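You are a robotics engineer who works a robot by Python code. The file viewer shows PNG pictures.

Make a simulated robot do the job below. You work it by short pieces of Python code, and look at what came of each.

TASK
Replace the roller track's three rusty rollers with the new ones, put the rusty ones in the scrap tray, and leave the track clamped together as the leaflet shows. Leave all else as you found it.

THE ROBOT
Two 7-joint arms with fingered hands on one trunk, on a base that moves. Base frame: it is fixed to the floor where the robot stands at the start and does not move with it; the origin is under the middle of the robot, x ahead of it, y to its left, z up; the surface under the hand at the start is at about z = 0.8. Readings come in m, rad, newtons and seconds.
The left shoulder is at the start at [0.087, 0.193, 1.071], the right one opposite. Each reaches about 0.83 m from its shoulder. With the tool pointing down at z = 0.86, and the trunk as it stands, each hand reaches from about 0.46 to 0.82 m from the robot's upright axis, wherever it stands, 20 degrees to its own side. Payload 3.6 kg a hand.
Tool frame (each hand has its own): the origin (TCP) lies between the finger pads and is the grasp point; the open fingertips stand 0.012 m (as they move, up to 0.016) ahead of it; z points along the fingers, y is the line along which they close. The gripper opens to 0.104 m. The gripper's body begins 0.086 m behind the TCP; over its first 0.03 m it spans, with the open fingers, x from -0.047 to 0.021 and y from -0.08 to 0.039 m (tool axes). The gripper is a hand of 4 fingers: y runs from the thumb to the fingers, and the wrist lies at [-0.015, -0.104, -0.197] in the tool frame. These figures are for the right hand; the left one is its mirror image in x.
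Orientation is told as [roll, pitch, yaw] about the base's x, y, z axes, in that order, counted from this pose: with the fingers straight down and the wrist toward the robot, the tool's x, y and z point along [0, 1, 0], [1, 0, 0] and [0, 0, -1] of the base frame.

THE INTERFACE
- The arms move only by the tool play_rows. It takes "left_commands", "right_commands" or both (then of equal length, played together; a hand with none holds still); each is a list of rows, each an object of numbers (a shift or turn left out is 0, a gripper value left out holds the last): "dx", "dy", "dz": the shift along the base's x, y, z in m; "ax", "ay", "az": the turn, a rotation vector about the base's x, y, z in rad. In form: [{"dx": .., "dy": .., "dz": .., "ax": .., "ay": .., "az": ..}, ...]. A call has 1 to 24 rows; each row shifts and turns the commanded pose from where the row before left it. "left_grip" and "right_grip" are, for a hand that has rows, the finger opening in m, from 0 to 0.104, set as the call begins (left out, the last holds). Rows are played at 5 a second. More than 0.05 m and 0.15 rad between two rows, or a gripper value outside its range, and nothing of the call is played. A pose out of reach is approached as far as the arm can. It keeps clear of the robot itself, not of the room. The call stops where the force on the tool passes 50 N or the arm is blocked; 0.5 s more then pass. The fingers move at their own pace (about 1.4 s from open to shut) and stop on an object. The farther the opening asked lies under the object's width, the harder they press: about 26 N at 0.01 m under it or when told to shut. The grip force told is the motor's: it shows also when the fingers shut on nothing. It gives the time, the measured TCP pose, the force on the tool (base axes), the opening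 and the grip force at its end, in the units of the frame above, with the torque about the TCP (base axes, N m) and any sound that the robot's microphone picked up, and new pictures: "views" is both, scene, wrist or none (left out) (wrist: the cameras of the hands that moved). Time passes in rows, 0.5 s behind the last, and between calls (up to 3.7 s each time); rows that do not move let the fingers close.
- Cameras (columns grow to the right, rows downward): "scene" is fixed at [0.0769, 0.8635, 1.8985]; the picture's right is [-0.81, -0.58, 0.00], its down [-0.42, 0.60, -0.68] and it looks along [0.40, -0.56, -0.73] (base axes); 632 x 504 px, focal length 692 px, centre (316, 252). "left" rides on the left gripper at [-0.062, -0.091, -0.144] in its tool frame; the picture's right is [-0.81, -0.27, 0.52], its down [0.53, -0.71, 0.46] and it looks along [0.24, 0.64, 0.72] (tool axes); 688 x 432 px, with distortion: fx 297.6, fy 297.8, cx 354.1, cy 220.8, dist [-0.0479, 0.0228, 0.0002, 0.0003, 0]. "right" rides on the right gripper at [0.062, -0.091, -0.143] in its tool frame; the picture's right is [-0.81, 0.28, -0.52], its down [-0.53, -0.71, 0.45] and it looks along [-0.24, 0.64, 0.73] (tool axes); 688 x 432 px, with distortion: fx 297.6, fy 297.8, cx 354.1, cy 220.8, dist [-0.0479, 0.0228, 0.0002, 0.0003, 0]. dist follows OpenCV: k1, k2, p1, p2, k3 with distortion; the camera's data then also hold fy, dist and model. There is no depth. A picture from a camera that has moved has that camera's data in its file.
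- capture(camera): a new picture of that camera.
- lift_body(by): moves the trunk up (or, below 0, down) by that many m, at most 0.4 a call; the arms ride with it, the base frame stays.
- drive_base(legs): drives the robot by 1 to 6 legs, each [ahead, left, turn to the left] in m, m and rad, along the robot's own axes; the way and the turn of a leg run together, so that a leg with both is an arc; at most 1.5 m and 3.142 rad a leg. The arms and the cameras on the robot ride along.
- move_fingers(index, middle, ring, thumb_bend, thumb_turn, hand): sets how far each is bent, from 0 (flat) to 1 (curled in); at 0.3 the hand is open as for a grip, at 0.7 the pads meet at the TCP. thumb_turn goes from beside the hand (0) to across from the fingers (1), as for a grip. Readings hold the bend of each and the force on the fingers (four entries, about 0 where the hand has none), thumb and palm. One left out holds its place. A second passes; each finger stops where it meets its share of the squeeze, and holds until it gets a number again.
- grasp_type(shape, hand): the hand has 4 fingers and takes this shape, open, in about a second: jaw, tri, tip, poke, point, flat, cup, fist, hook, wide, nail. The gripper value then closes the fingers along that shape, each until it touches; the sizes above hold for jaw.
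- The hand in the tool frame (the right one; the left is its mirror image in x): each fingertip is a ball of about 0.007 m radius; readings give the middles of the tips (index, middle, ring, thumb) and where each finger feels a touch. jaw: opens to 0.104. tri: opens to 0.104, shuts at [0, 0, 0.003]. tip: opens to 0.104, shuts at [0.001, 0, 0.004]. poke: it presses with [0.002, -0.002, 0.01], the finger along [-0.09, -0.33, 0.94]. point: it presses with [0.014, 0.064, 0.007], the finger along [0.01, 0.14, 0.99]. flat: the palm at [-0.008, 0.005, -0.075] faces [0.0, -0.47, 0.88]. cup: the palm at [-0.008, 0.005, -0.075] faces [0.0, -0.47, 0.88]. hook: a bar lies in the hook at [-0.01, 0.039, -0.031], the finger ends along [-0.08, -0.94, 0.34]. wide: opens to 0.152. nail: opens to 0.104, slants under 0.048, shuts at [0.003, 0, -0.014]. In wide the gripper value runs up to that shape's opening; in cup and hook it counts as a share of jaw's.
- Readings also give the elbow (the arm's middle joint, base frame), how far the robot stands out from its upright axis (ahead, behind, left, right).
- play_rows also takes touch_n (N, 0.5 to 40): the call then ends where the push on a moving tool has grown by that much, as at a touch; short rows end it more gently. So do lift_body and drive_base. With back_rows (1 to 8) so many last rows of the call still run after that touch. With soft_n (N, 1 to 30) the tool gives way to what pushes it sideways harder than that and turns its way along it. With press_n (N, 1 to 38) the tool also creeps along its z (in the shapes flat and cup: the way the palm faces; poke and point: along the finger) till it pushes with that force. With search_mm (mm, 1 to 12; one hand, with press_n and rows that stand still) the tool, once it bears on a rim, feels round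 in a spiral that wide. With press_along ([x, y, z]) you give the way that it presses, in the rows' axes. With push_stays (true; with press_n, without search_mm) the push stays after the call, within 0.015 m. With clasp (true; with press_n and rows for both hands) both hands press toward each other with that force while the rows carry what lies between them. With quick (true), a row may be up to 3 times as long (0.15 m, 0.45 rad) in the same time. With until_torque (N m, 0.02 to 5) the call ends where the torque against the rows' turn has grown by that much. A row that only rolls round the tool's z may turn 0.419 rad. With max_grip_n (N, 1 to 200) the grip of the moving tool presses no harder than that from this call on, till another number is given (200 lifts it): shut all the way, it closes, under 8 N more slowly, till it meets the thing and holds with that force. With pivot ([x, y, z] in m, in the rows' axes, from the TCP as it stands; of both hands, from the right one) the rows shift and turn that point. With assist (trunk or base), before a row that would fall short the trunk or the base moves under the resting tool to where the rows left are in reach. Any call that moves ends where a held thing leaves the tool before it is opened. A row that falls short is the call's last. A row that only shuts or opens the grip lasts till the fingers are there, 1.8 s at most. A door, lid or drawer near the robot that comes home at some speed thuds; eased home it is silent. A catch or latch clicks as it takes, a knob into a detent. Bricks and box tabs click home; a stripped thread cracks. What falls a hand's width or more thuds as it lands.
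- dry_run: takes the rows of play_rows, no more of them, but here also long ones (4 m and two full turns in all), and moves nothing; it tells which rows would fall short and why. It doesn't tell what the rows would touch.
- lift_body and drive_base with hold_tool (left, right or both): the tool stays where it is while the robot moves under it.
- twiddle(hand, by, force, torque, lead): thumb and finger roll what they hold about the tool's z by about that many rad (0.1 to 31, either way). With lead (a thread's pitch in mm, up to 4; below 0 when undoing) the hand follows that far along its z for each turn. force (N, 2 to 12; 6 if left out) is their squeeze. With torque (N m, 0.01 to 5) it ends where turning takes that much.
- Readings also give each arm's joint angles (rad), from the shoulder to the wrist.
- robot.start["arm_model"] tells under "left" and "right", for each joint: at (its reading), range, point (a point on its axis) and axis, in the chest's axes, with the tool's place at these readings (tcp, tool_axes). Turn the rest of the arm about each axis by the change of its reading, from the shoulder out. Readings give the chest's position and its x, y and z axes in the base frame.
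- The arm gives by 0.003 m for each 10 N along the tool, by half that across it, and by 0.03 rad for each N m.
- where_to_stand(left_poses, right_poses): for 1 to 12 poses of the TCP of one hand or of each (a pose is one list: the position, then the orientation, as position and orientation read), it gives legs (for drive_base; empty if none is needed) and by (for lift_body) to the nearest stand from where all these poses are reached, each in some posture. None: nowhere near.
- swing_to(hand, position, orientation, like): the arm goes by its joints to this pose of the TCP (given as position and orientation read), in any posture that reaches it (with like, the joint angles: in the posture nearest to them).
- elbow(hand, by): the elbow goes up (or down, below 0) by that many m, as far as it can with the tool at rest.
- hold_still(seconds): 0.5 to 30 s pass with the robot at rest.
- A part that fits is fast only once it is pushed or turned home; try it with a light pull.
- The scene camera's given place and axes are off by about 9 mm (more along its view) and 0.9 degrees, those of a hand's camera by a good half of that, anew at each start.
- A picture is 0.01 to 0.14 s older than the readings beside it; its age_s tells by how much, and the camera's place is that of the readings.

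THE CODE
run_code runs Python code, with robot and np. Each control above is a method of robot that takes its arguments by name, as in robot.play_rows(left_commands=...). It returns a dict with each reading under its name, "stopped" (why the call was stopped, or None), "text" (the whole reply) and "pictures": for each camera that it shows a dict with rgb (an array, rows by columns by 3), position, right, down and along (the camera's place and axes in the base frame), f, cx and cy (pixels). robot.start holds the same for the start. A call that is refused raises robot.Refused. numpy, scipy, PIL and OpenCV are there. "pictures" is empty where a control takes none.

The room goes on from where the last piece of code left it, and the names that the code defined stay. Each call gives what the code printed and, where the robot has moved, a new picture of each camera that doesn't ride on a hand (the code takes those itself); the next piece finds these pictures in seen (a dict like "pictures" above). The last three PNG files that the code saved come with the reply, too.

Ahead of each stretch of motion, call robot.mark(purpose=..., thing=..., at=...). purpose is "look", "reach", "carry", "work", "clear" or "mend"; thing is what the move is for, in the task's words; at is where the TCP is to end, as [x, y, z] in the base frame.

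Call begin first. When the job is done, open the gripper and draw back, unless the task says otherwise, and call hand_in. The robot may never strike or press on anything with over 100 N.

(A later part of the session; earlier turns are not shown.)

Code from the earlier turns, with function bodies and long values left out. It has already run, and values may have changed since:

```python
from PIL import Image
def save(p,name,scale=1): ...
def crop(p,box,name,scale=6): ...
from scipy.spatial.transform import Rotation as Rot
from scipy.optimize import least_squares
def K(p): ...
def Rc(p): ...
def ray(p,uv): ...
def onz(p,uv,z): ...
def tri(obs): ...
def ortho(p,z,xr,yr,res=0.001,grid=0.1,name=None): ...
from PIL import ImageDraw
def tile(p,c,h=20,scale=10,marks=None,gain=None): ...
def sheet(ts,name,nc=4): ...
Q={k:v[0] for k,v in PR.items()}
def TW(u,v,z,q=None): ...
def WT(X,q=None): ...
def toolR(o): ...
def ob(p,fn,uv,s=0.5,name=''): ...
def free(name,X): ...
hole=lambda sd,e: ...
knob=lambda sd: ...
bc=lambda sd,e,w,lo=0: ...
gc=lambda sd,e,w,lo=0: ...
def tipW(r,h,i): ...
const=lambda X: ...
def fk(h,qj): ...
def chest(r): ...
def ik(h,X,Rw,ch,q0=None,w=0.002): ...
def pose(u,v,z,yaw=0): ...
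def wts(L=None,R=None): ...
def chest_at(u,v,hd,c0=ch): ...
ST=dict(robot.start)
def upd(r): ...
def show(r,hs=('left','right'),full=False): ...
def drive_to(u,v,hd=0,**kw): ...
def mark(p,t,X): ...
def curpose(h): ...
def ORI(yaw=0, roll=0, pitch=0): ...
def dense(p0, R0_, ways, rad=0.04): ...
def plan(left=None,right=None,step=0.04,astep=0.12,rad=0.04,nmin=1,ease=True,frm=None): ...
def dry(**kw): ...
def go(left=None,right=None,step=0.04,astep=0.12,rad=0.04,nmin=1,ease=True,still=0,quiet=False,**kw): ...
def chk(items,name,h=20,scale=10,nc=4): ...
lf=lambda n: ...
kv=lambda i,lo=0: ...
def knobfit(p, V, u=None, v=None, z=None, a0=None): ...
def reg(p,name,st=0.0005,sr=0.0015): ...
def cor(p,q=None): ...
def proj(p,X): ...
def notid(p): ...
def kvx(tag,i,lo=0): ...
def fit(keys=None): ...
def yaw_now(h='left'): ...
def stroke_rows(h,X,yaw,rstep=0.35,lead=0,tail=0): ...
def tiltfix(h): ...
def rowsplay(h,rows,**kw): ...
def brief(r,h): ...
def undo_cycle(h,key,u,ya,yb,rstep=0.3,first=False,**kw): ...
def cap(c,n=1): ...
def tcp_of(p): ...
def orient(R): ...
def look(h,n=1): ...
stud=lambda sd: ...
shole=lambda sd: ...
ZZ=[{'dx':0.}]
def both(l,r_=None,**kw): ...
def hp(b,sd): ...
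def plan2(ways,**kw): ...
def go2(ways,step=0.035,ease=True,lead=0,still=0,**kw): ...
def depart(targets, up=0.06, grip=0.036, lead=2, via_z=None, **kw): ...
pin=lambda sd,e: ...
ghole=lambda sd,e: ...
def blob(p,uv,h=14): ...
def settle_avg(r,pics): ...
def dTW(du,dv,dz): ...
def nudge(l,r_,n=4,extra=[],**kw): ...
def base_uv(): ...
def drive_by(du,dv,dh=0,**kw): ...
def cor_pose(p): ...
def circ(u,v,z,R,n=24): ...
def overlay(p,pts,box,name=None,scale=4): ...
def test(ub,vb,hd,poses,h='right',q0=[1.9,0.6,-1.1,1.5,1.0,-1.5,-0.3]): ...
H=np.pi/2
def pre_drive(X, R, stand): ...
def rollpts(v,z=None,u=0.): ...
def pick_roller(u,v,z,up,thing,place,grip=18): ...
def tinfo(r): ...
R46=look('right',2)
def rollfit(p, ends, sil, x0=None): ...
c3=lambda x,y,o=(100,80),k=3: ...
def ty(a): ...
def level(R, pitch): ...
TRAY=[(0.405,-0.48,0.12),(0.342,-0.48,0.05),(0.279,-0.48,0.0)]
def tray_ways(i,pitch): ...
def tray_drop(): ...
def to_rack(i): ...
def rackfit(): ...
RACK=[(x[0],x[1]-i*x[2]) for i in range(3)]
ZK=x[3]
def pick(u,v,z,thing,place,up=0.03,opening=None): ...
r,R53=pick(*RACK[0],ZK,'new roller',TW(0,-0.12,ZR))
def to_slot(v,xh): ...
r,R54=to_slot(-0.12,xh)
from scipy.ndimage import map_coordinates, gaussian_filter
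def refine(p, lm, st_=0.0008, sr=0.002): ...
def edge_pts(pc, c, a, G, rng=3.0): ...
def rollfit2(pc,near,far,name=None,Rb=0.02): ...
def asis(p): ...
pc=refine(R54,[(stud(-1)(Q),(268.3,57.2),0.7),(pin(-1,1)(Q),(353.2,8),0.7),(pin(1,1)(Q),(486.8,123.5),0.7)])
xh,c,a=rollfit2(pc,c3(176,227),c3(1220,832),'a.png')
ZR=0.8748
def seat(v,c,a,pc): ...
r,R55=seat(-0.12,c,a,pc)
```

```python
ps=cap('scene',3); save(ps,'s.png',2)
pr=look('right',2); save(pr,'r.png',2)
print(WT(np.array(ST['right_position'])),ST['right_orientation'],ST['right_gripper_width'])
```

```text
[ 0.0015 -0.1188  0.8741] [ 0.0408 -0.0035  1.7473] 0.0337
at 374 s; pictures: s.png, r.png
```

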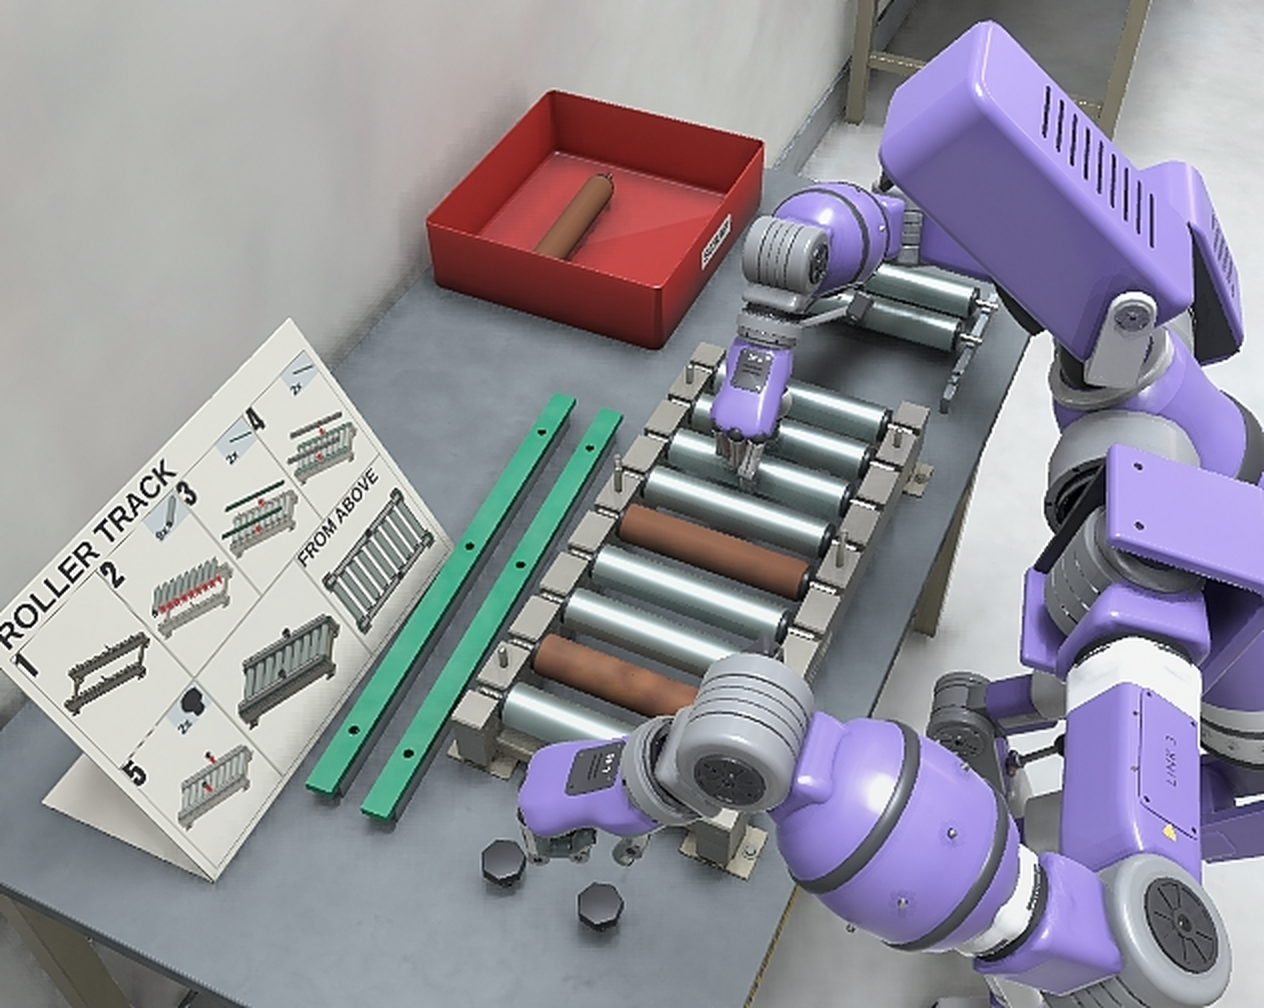

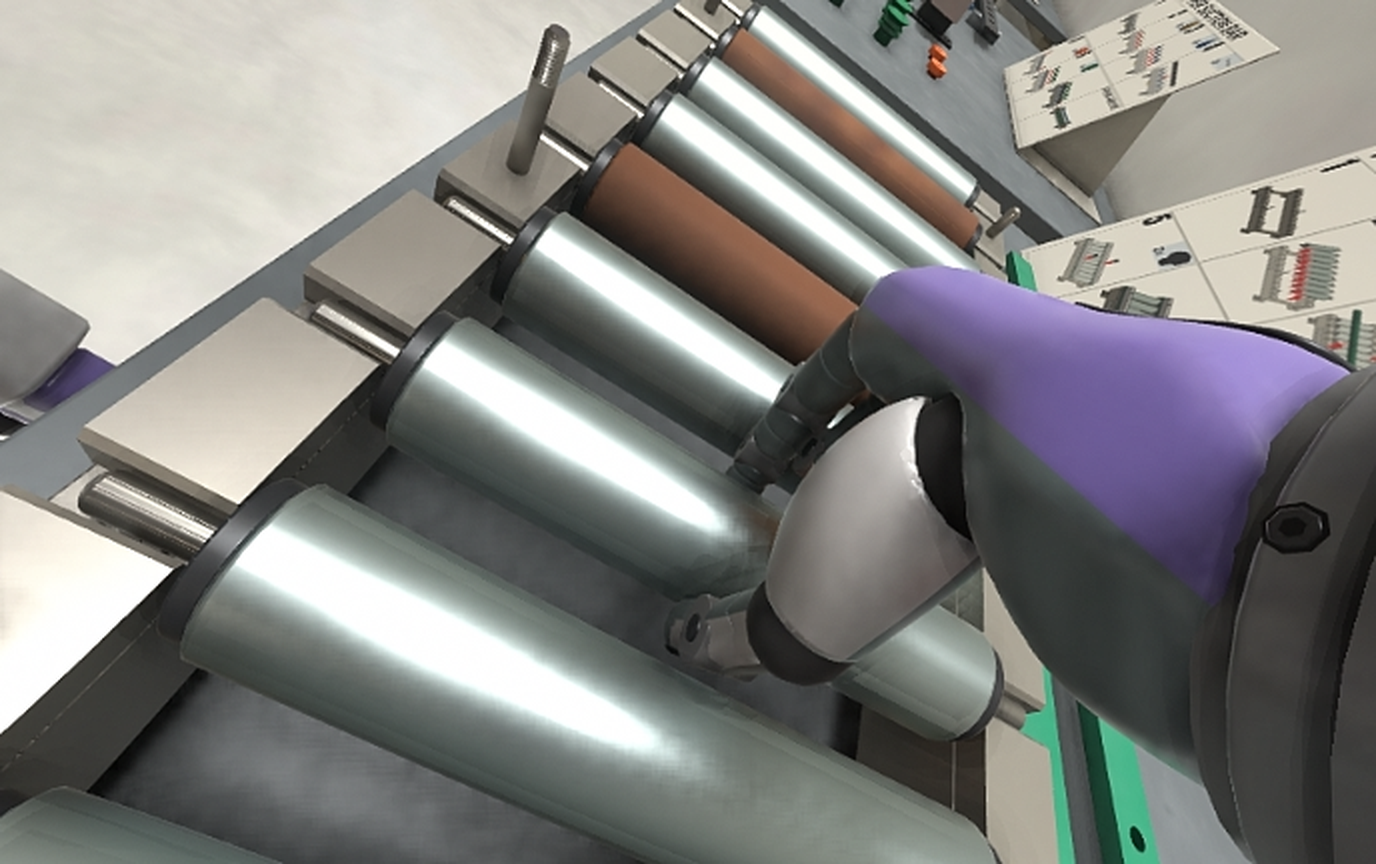

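```python
print('tray roller',WT(onz(cor(ps),np.array([598,188])/2,0.825)),WT(onz(cor(ps),np.array([555,248])/2,0.825)))
def to_rusty(v):
    mark('clear','new roller',np.r_[ST['right_position'][:2],0.93])
    p,R=curpose('right')
    rows=plan(right=[(np.r_[p[:2],0.945],None,0.025),(TW(0,v,0.945),ORI(H),0.025),(TW(0,v,0.922),None)],step=0.03,astep=0.1)
    rows['right_commands']=ZZ*2+rows['right_commands']+ZZ
    d=robot.dry_run(**rows)['text']; assert 'every row' in d,d
    mark('reach','rusty roller',TW(0,v,ZR))
    r=upd(robot.play_rows(**rows,right_grip=0.043)); show(r,['right']); p=look('right',2); settle_avg(r,[p]); return p
p1=to_rusty(0.0); save(p1,'r.png',2)
```

```text
tray roller [ 0.4085 -0.5722  0.825 ] [ 0.3999 -0.4297  0.825 ]
t 377.5 stopped: None
  right uvz [-0.0012 -0.002   0.9213] ori [0.002  0.004  1.5698] F [-0.1, 0.9, -0.1] T [0.01, -0.01, -0.01] w 0.043 gf 0.1 ff [0.1, 0.0, 0.0, 0.1, 0.0, 0.1]
  | right joints allow a turn about the tool's z of: [2.967, -2.967]
at 378 s; pictures: scene, r.png
```

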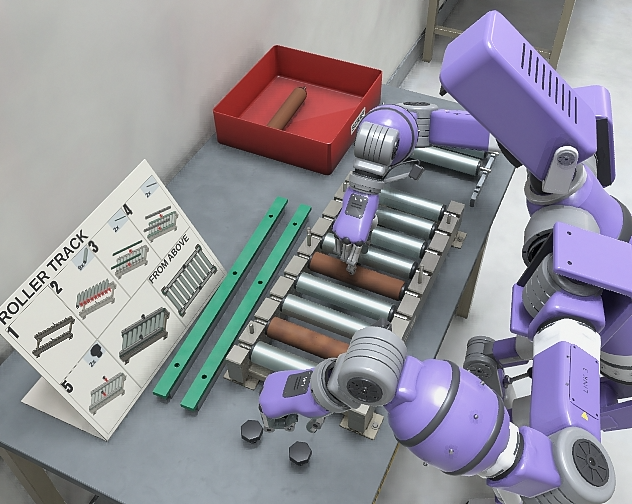

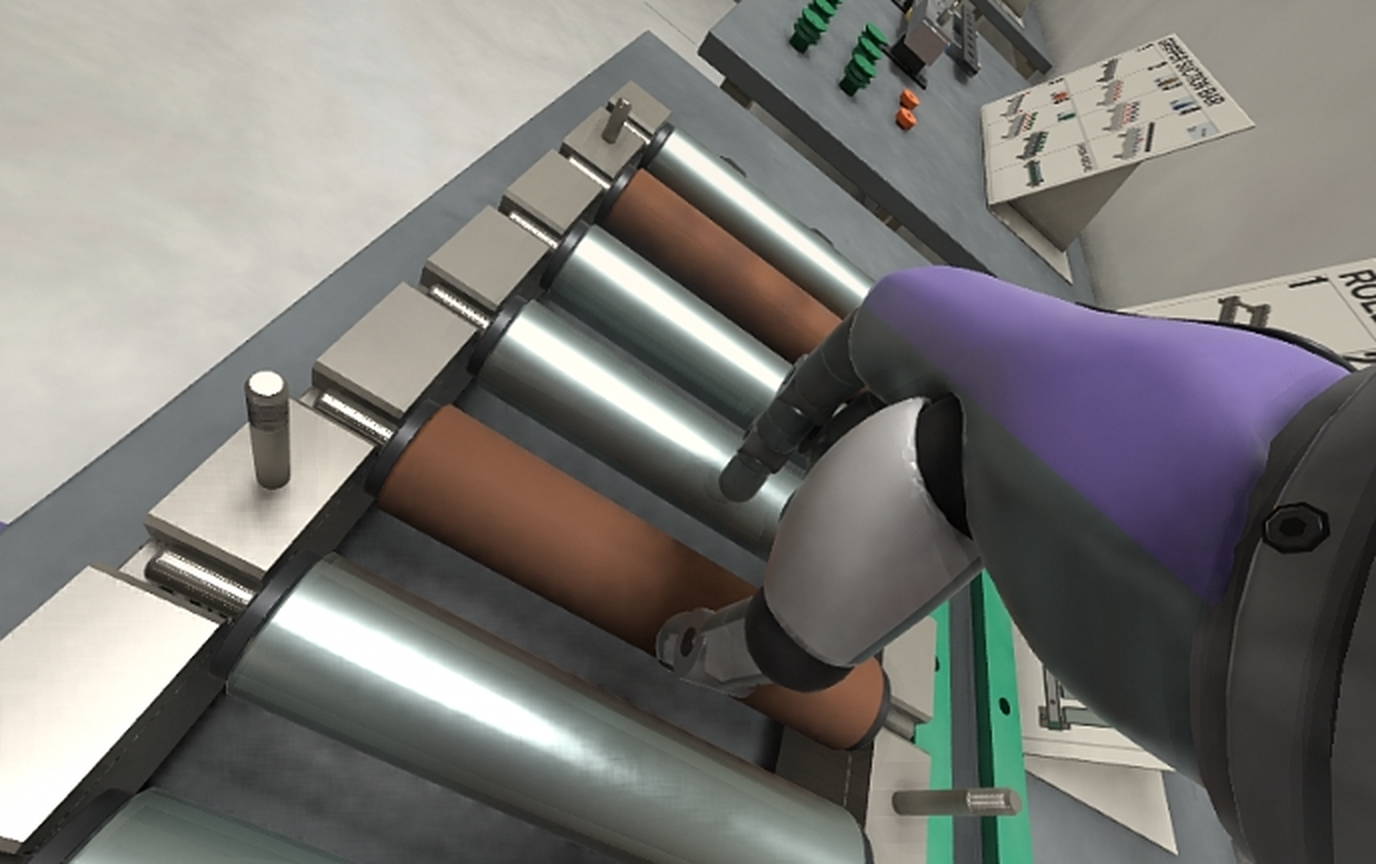

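```python
overlay(p1,np.concatenate([rollpts(v) for v in (-0.06,0,0.06,0.18)]+[[stud(1)(Q),stud(-1)(Q),pin(-1,1)(Q)]]),(60,30,540,420),'o.png',3)
print(WT(np.array(ST['right_position'])))
```

```text
[-0.0007 -0.0022  0.9216]
at 378 s; pictures: o.png
```

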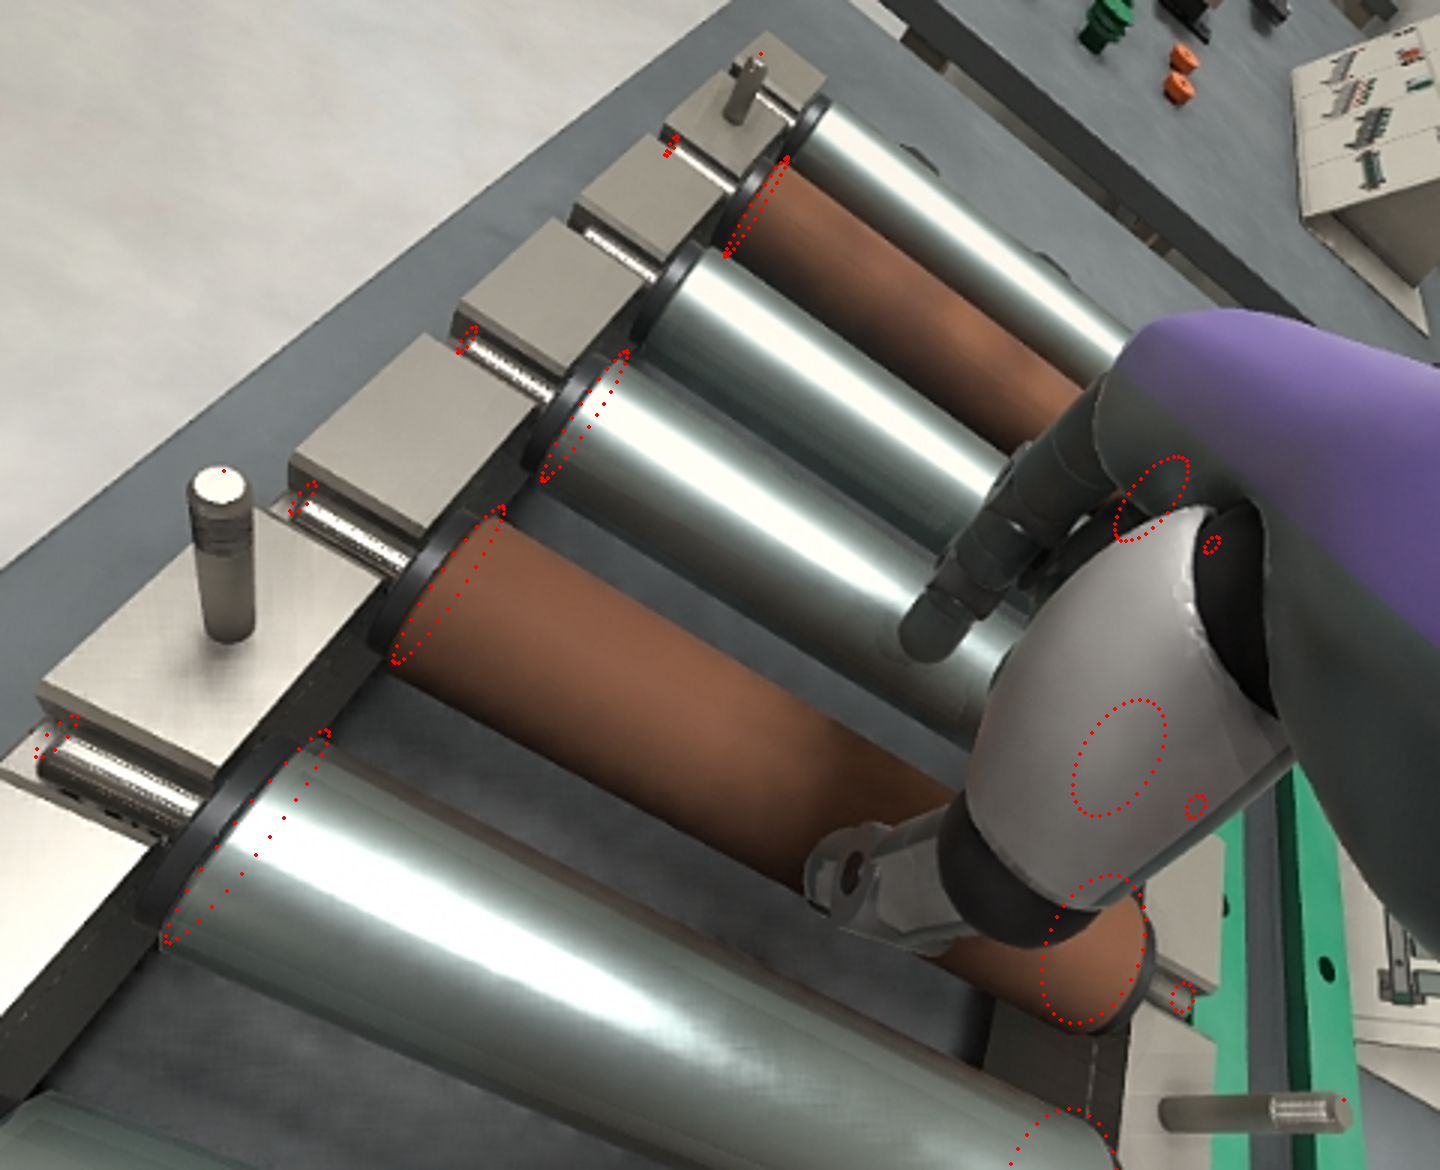

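```python
r,p2=pick(0,-0.0003,ZR,'rusty roller',TW(TRAY[1][0],TRAY[1][1],0.823))
if p2 is not None:
    crop(p2,(100,80,520,400),'c.png',3)
```

```text
t 379.9 stopped: None
  right uvz [ 0.0013 -0.001   0.8774] ori [0.001  0.002  1.5698] F [1.3, -1.4, 1.0] T [0.0, 0.02, 0.01] w 0.0415 gf 0.0 ff [1.4, 0.1, 0.1, 0.0, 0.0, 0.0]
  | right joints allow a turn about the tool's z of: [3.142, -3.142]
t 382.0 None [0.0003 0.0008 0.8765] [0.001  0.004  1.5698] F [0.3, 0.0, -0.5] [0.11, -0.48, 0.24] T [-0.01, 0.03, -0.02] w 0.031 gf 13.8 []
['right_fingertips: [[-0.0004, 0.0218, 0.0038], [-0.008, -0.0031, -0.0585], [-0.025, -0.004, -0.0656], [0.0, -0.0263, 0.0035]]', 'right_touch: [[0.0001, 0.0194, 0.0029], -, -, [0.0001, -0.0204, 0.0026]]']
t 384.4 None [0.0019 0.0003 0.907 ] [0.001  0.004  1.5698] F [0.1, -0.1, -3.4] None T [-0.01, -0.02, -0.01] w 0.0312 gf 13.8 []
['right_fingertips: [[-0.0003, 0.0229, 0.0038], [-0.0082, -0.0027, -0.0598], [-0.025, -0.004, -0.0656], [0.0, -0.0263, 0.0035]]', 'right_touch: [[-0.0002, 0.0194, 0.0029], -, -, [-0.0003, -0.0201, 0.002]]']
at 384 s; pictures: scene, c.png
```

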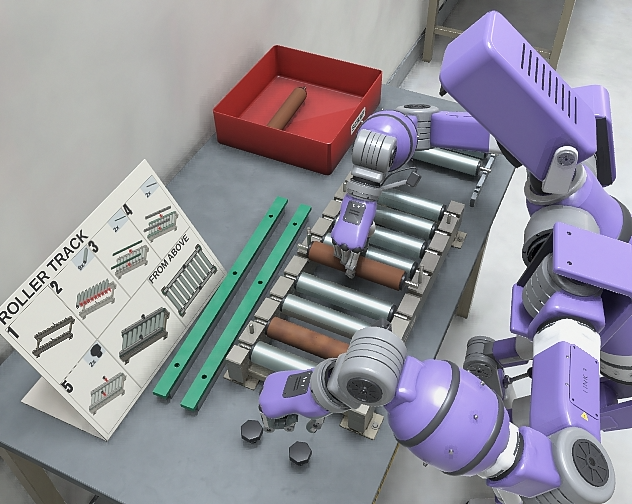

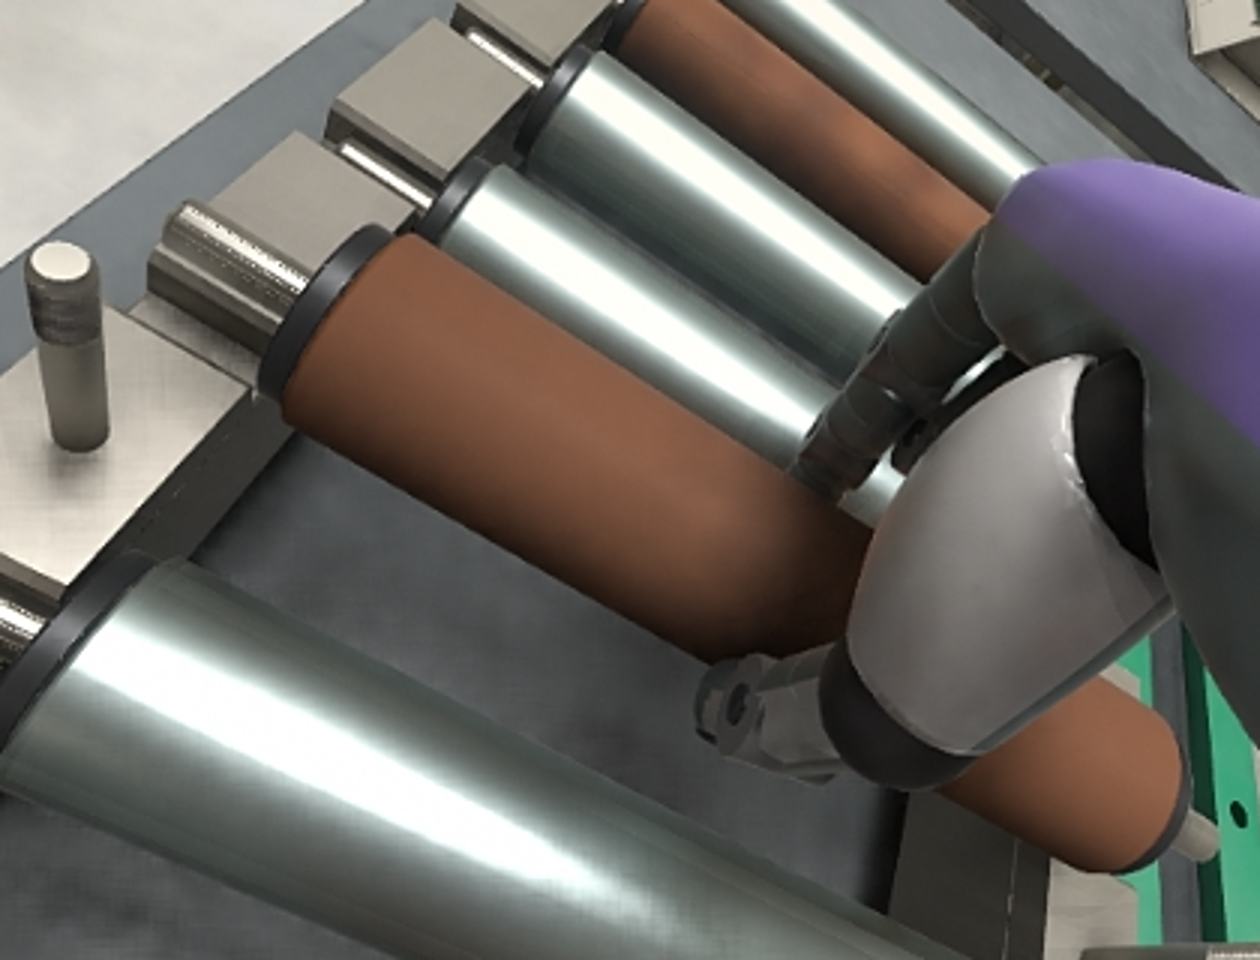

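```python
xh,c,a=rollfit2(cor_pose(p2) if 'tcp' not in p2 else p2,c3(178,220),c3(1208,845),'o.png') if False else (None,None,None)
print([k for k in p2.keys()])
```

```text
['position', 'right', 'down', 'along', 'f', 'cx', 'cy', 'fy', 'dist', 'model', 'age_s', 'rgb', 'cam', 'st']
at 384 s; pictures: none, as the robot has not moved
```

```python
pc=asis(p2); xh,c,a=rollfit2(pc,c3(178,220),c3(1208,845),'o.png')
```

```text
tool c [ 0.0008 -0.0011  0.0013] yaw,pitch [0.0018 0.006 ] n 33 | near [-0.1169 -0.0002  0.9036] far [ 0.1191 -0.001   0.9051] mid [ 0.0011 -0.0006  0.9044]
at 384 s; pictures: o.png
```

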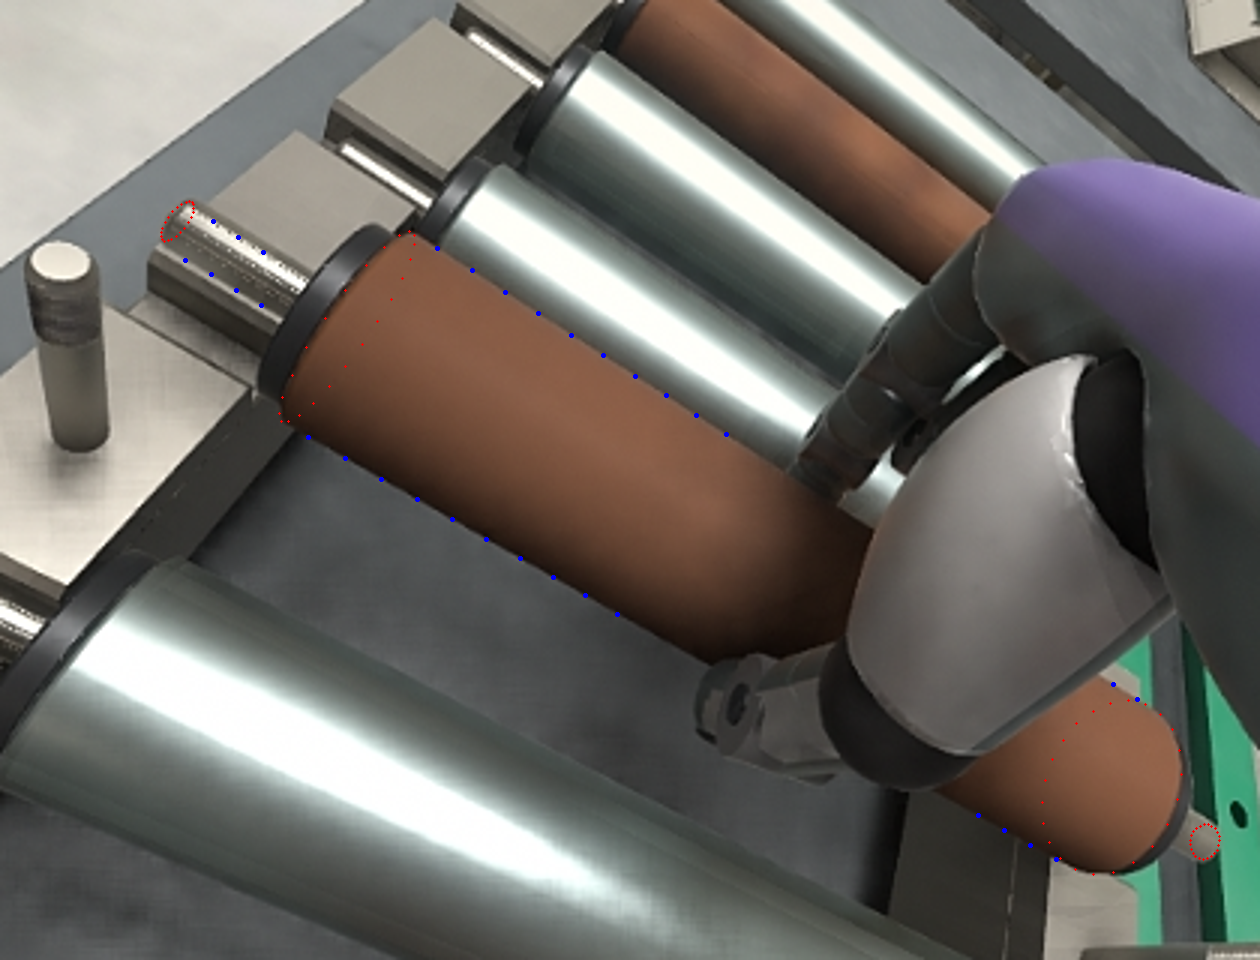

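```python
TRAY[1]=(0.340,-0.48,0.05)
ws=tray_ways(1,xh[4]); rows=dry(right=ws,step=0.035,astep=0.11)
if len(rows['right_commands'])<=24:
    r=upd(robot.play_rows(**rows)); show(r,['right']); tinfo(r)
    p3=look('right',2); save(p3,'r.png',2)
```

```text
24 rows: every row is in reach
t 390.2 stopped: None
  right uvz [ 0.3396 -0.4776  0.8426] ori [-0.001  -0.052   0.0058] F [0.1, -0.6, -3.5] T [-0.01, -0.03, -0.03] w 0.0307 gf 14.6 ff [13.6, 0.0, 0.0, 0.0, 13.6, 0.1]
  | right joints allow a turn about the tool's z of: [1.571, -0.698]
['right_fingertips: [[0.0005, 0.0222, 0.0039], [-0.0082, -0.0027, -0.0598], [-0.025, -0.004, -0.0656], [0.0, -0.0263, 0.0035]]', 'right_touch: [[0.0004, 0.0181, 0.0029], -, -, [-0.0002, -0.0208, 0.0021]]']
at 390 s; pictures: scene, r.png
```

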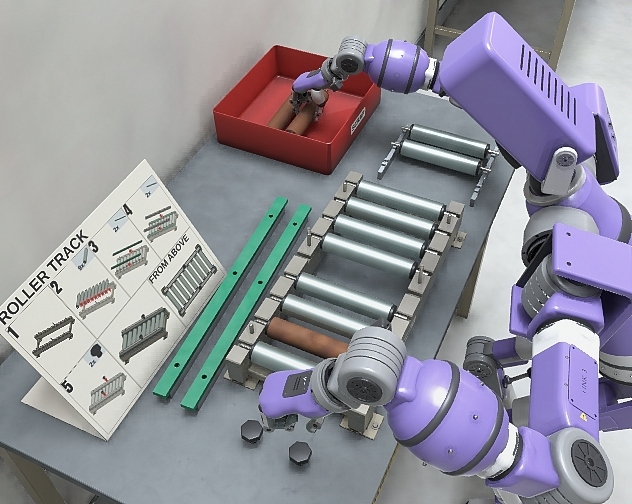

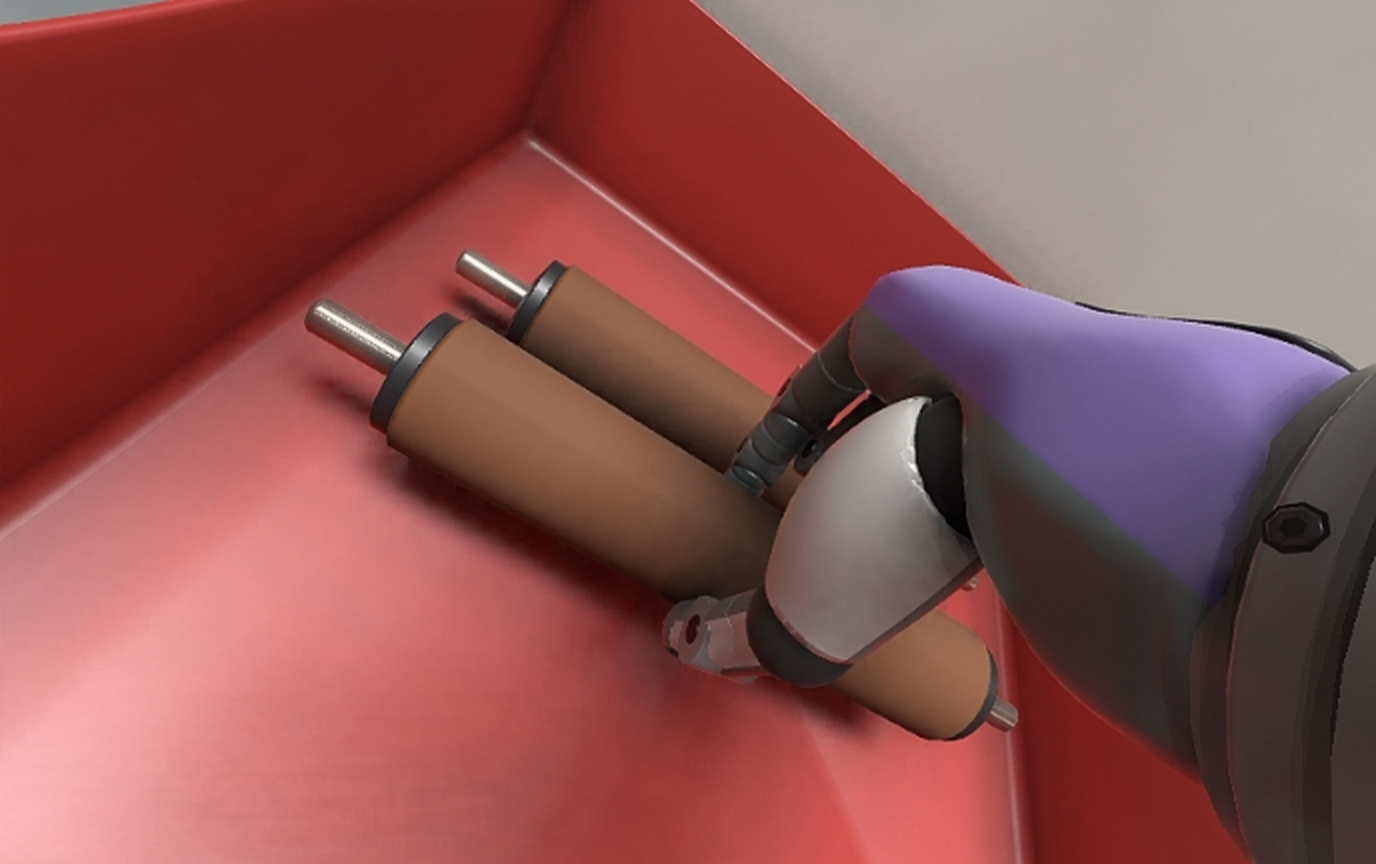

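```python
r=tray_drop()
if r['stopped'] or r['right_position'][2]<0.8255:
    mark('clear','rusty roller',np.r_[ST['right_position'][:2],0.955])
    p4=to_rack(1); save(p4,'r.png',2)
    overlay(p4,np.concatenate([rollpts(RACK[i][1],ZK,RACK[i][0]) for i in (1,2)]),(60,30,540,420),'o.png',3)
```

```text
t 392.2 stopped in row 7 (right hand): the force on the tool changed by as much as was asked; the commanded pose now lies on the row's line, as far along as the tool got [ 0.3394 -0.478   0.8242] [ 0.002  -0.053   0.0058] F [-0.6, -0.3, -1.6] None T [0.0, 0.02, -0.02] w 0.0303 gf 13.2 []
t 397.4 stopped: None
  right uvz [-0.0196 -0.4737  0.8847] ori [0.001  0.003  1.5668] F [-1.5, -0.6, -0.1] T [0.01, 0.0, 0.02] w 0.0457 gf 0.1 ff [0.1, 0.1, 0.0, 0.0, 0.1, 0.0]
  | right joints allow a turn about the tool's z of: [1.222, -1.222]
at 397 s; pictures: scene, r.png, o.png
```

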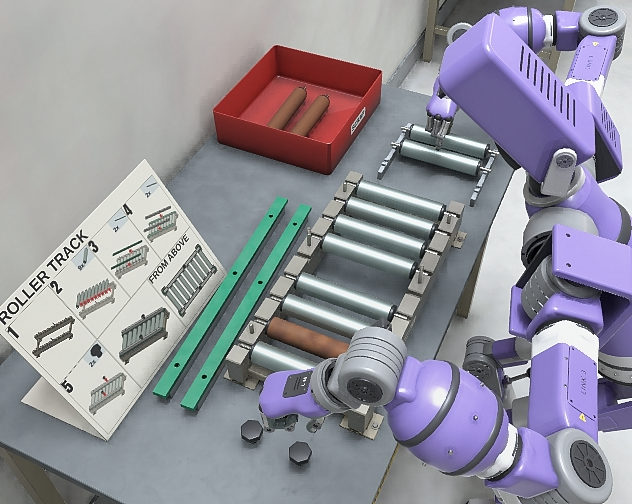

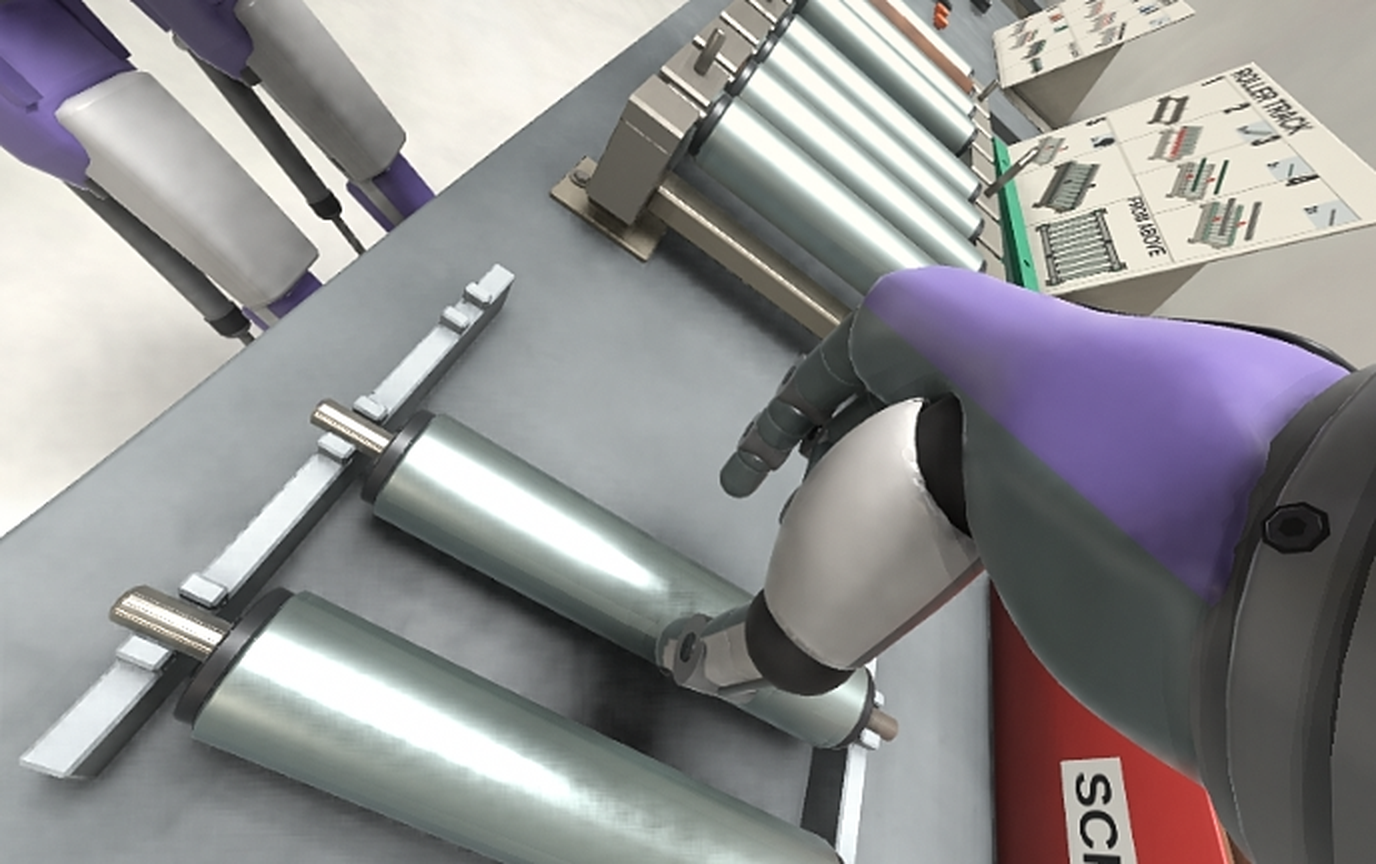

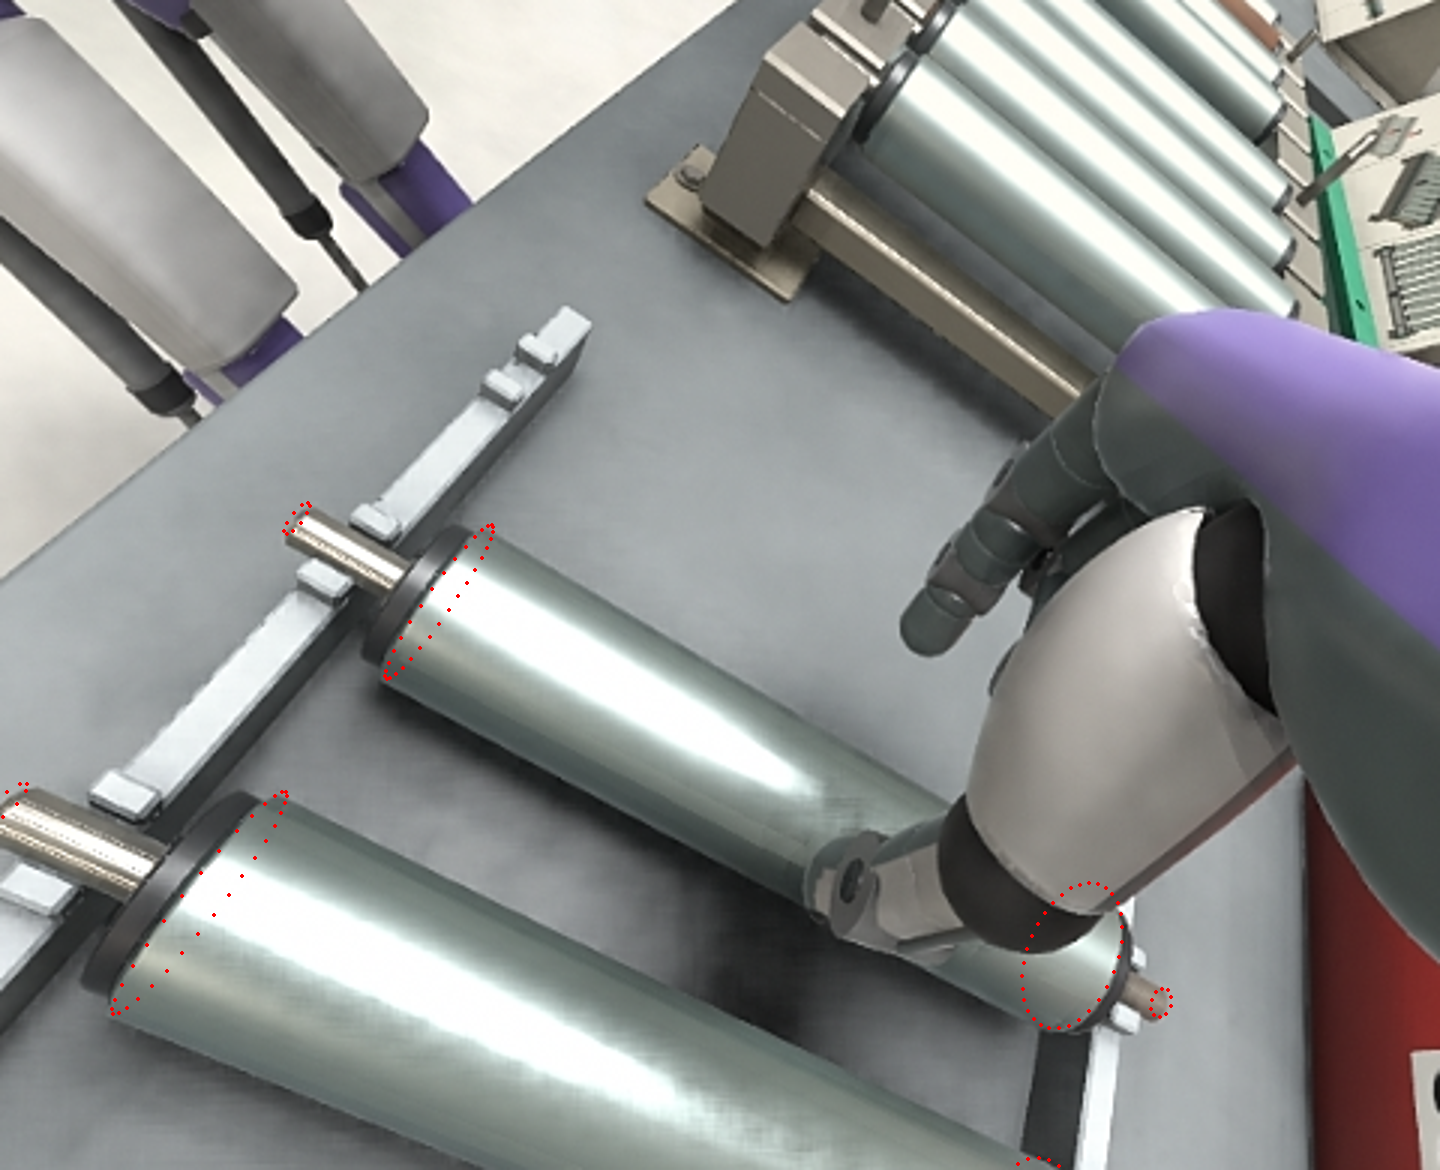

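```python
r,p5=pick(RACK[1][0],RACK[1][1]-0.0007,ZK,'new roller',TW(0,0,ZR))
if p5 is not None:
    crop(p5,(100,80,520,400),'c.png',3)
```

```text
t 400.1 stopped: None
  right uvz [-0.02   -0.4717  0.8305] ori [-0.006   0.      1.5768] F [-0.7, -1.0, -0.4] T [-0.01, 0.03, -0.02] w 0.0457 gf 0.1 ff [0.1, 0.0, 0.1, 0.0, 0.0, 0.0]
  | right joints allow a turn about the tool's z of: [1.396, -2.443]
t 401.6 None [-0.0197 -0.4709  0.8296] [-0.006   0.      1.5768] F [0.2, 0.5, 0.3] [0.05, 0.56, -0.1] T [-0.03, -0.03, 0.01] w 0.0309 gf 13.8 []
['right_fingertips: [[0.0005, 0.0228, 0.0041], [-0.0082, -0.0028, -0.0554], [-0.0248, -0.0059, -0.0628], [-0.0001, -0.0243, 0.0024]]', 'right_touch: [[-0.0002, 0.0192, 0.004], -, -, [-0.0001, -0.0201, 0.0018]]']
t 403.5 None [-0.0193 -0.4739  0.8594] [-0.006   0.      1.5758] F [0.4, -0.6, -3.8] None T [-0.03, 0.01, 0.01] w 0.0303 gf 14.3 []
['right_fingertips: [[0.0005, 0.0228, 0.0041], [-0.008, -0.0015, -0.059], [-0.0249, -0.0034, -0.0646], [-0.0001, -0.0243, 0.0024]]', 'right_touch: [[-0.0003, 0.019, 0.0044], -, -, [-0.0001, -0.0206, 0.0024]]']
at 403 s; pictures: scene, c.png
```

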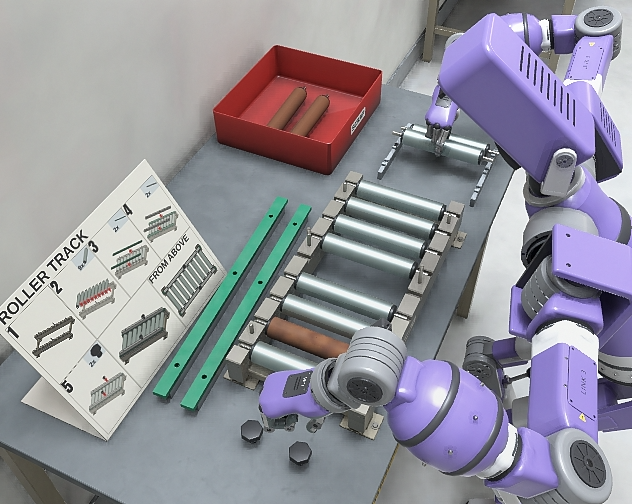

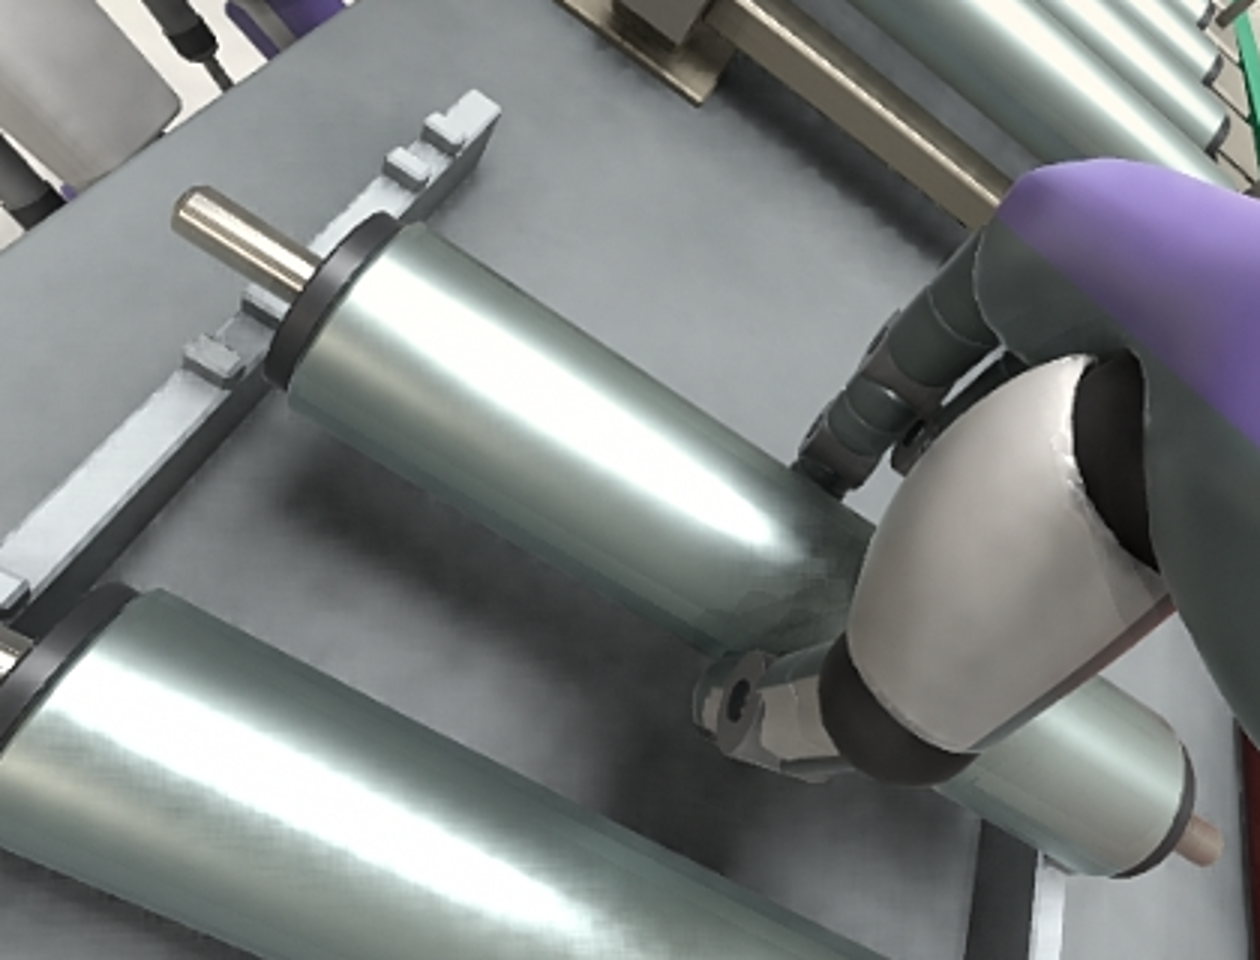

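```python
xh,c,a=rollfit2(asis(p5),c3(186,207),c3(1210,848),'o.png')
def to_slot(v,xh,zc=0.962):
    p,R=curpose('right'); Rt=ORI(H)
    X=TW(0,v,0.906)-Rt@xh[:3]
    ws=[(np.r_[p[:2],zc],None,0.04),(np.r_[X[:2],zc],Rt,0.03),(X,None)]
    rows=dry(right=ws,step=0.04); assert len(rows['right_commands'])<=23
    r=go(right=ws,step=0.04,still=1); tinfo(r)
    p=look('right',2); settle_avg(r,[p]); return r,p
assert abs(xh[4])<0.05 and abs(xh[3])<0.04 and abs(xh[0])<0.004,xh
r,p6=to_slot(0.0,xh); crop(p6,(100,80,520,400),'c.png',3)
```

```text
tool c [ 0.0009 -0.0003  0.0006] yaw,pitch [ 0.0141 -0.0022] n 29 | near [-0.1391 -0.4739  0.8588] far [ 0.0969 -0.4764  0.8591] mid [-0.0211 -0.4751  0.8589]
17 rows: every row is in reach
t 407.2 stopped: None
  right uvz [-0.0002  0.0034  0.9038] ori [ 0.003  -0.007   1.5668] F [0.4, 0.3, -3.1] T [-0.01, 0.01, -0.01] w 0.0297 gf 14.4 ff [13.5, 0.0, 0.0, 0.0, 13.4, 0.0]
  | right joints allow a turn about the tool's z of: [3.142, -2.967]
['right_fingertips: [[0.0005, 0.0228, 0.0041], [-0.008, -0.0015, -0.059], [-0.0246, -0.0043, -0.0652], [-0.0001, -0.0243, 0.0024]]', 'right_touch: [[0.0005, 0.0185, 0.0038], -, -, [-0.0002, -0.0197, 0.0025]]']
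at 407 s; pictures: scene, o.png, c.png
```

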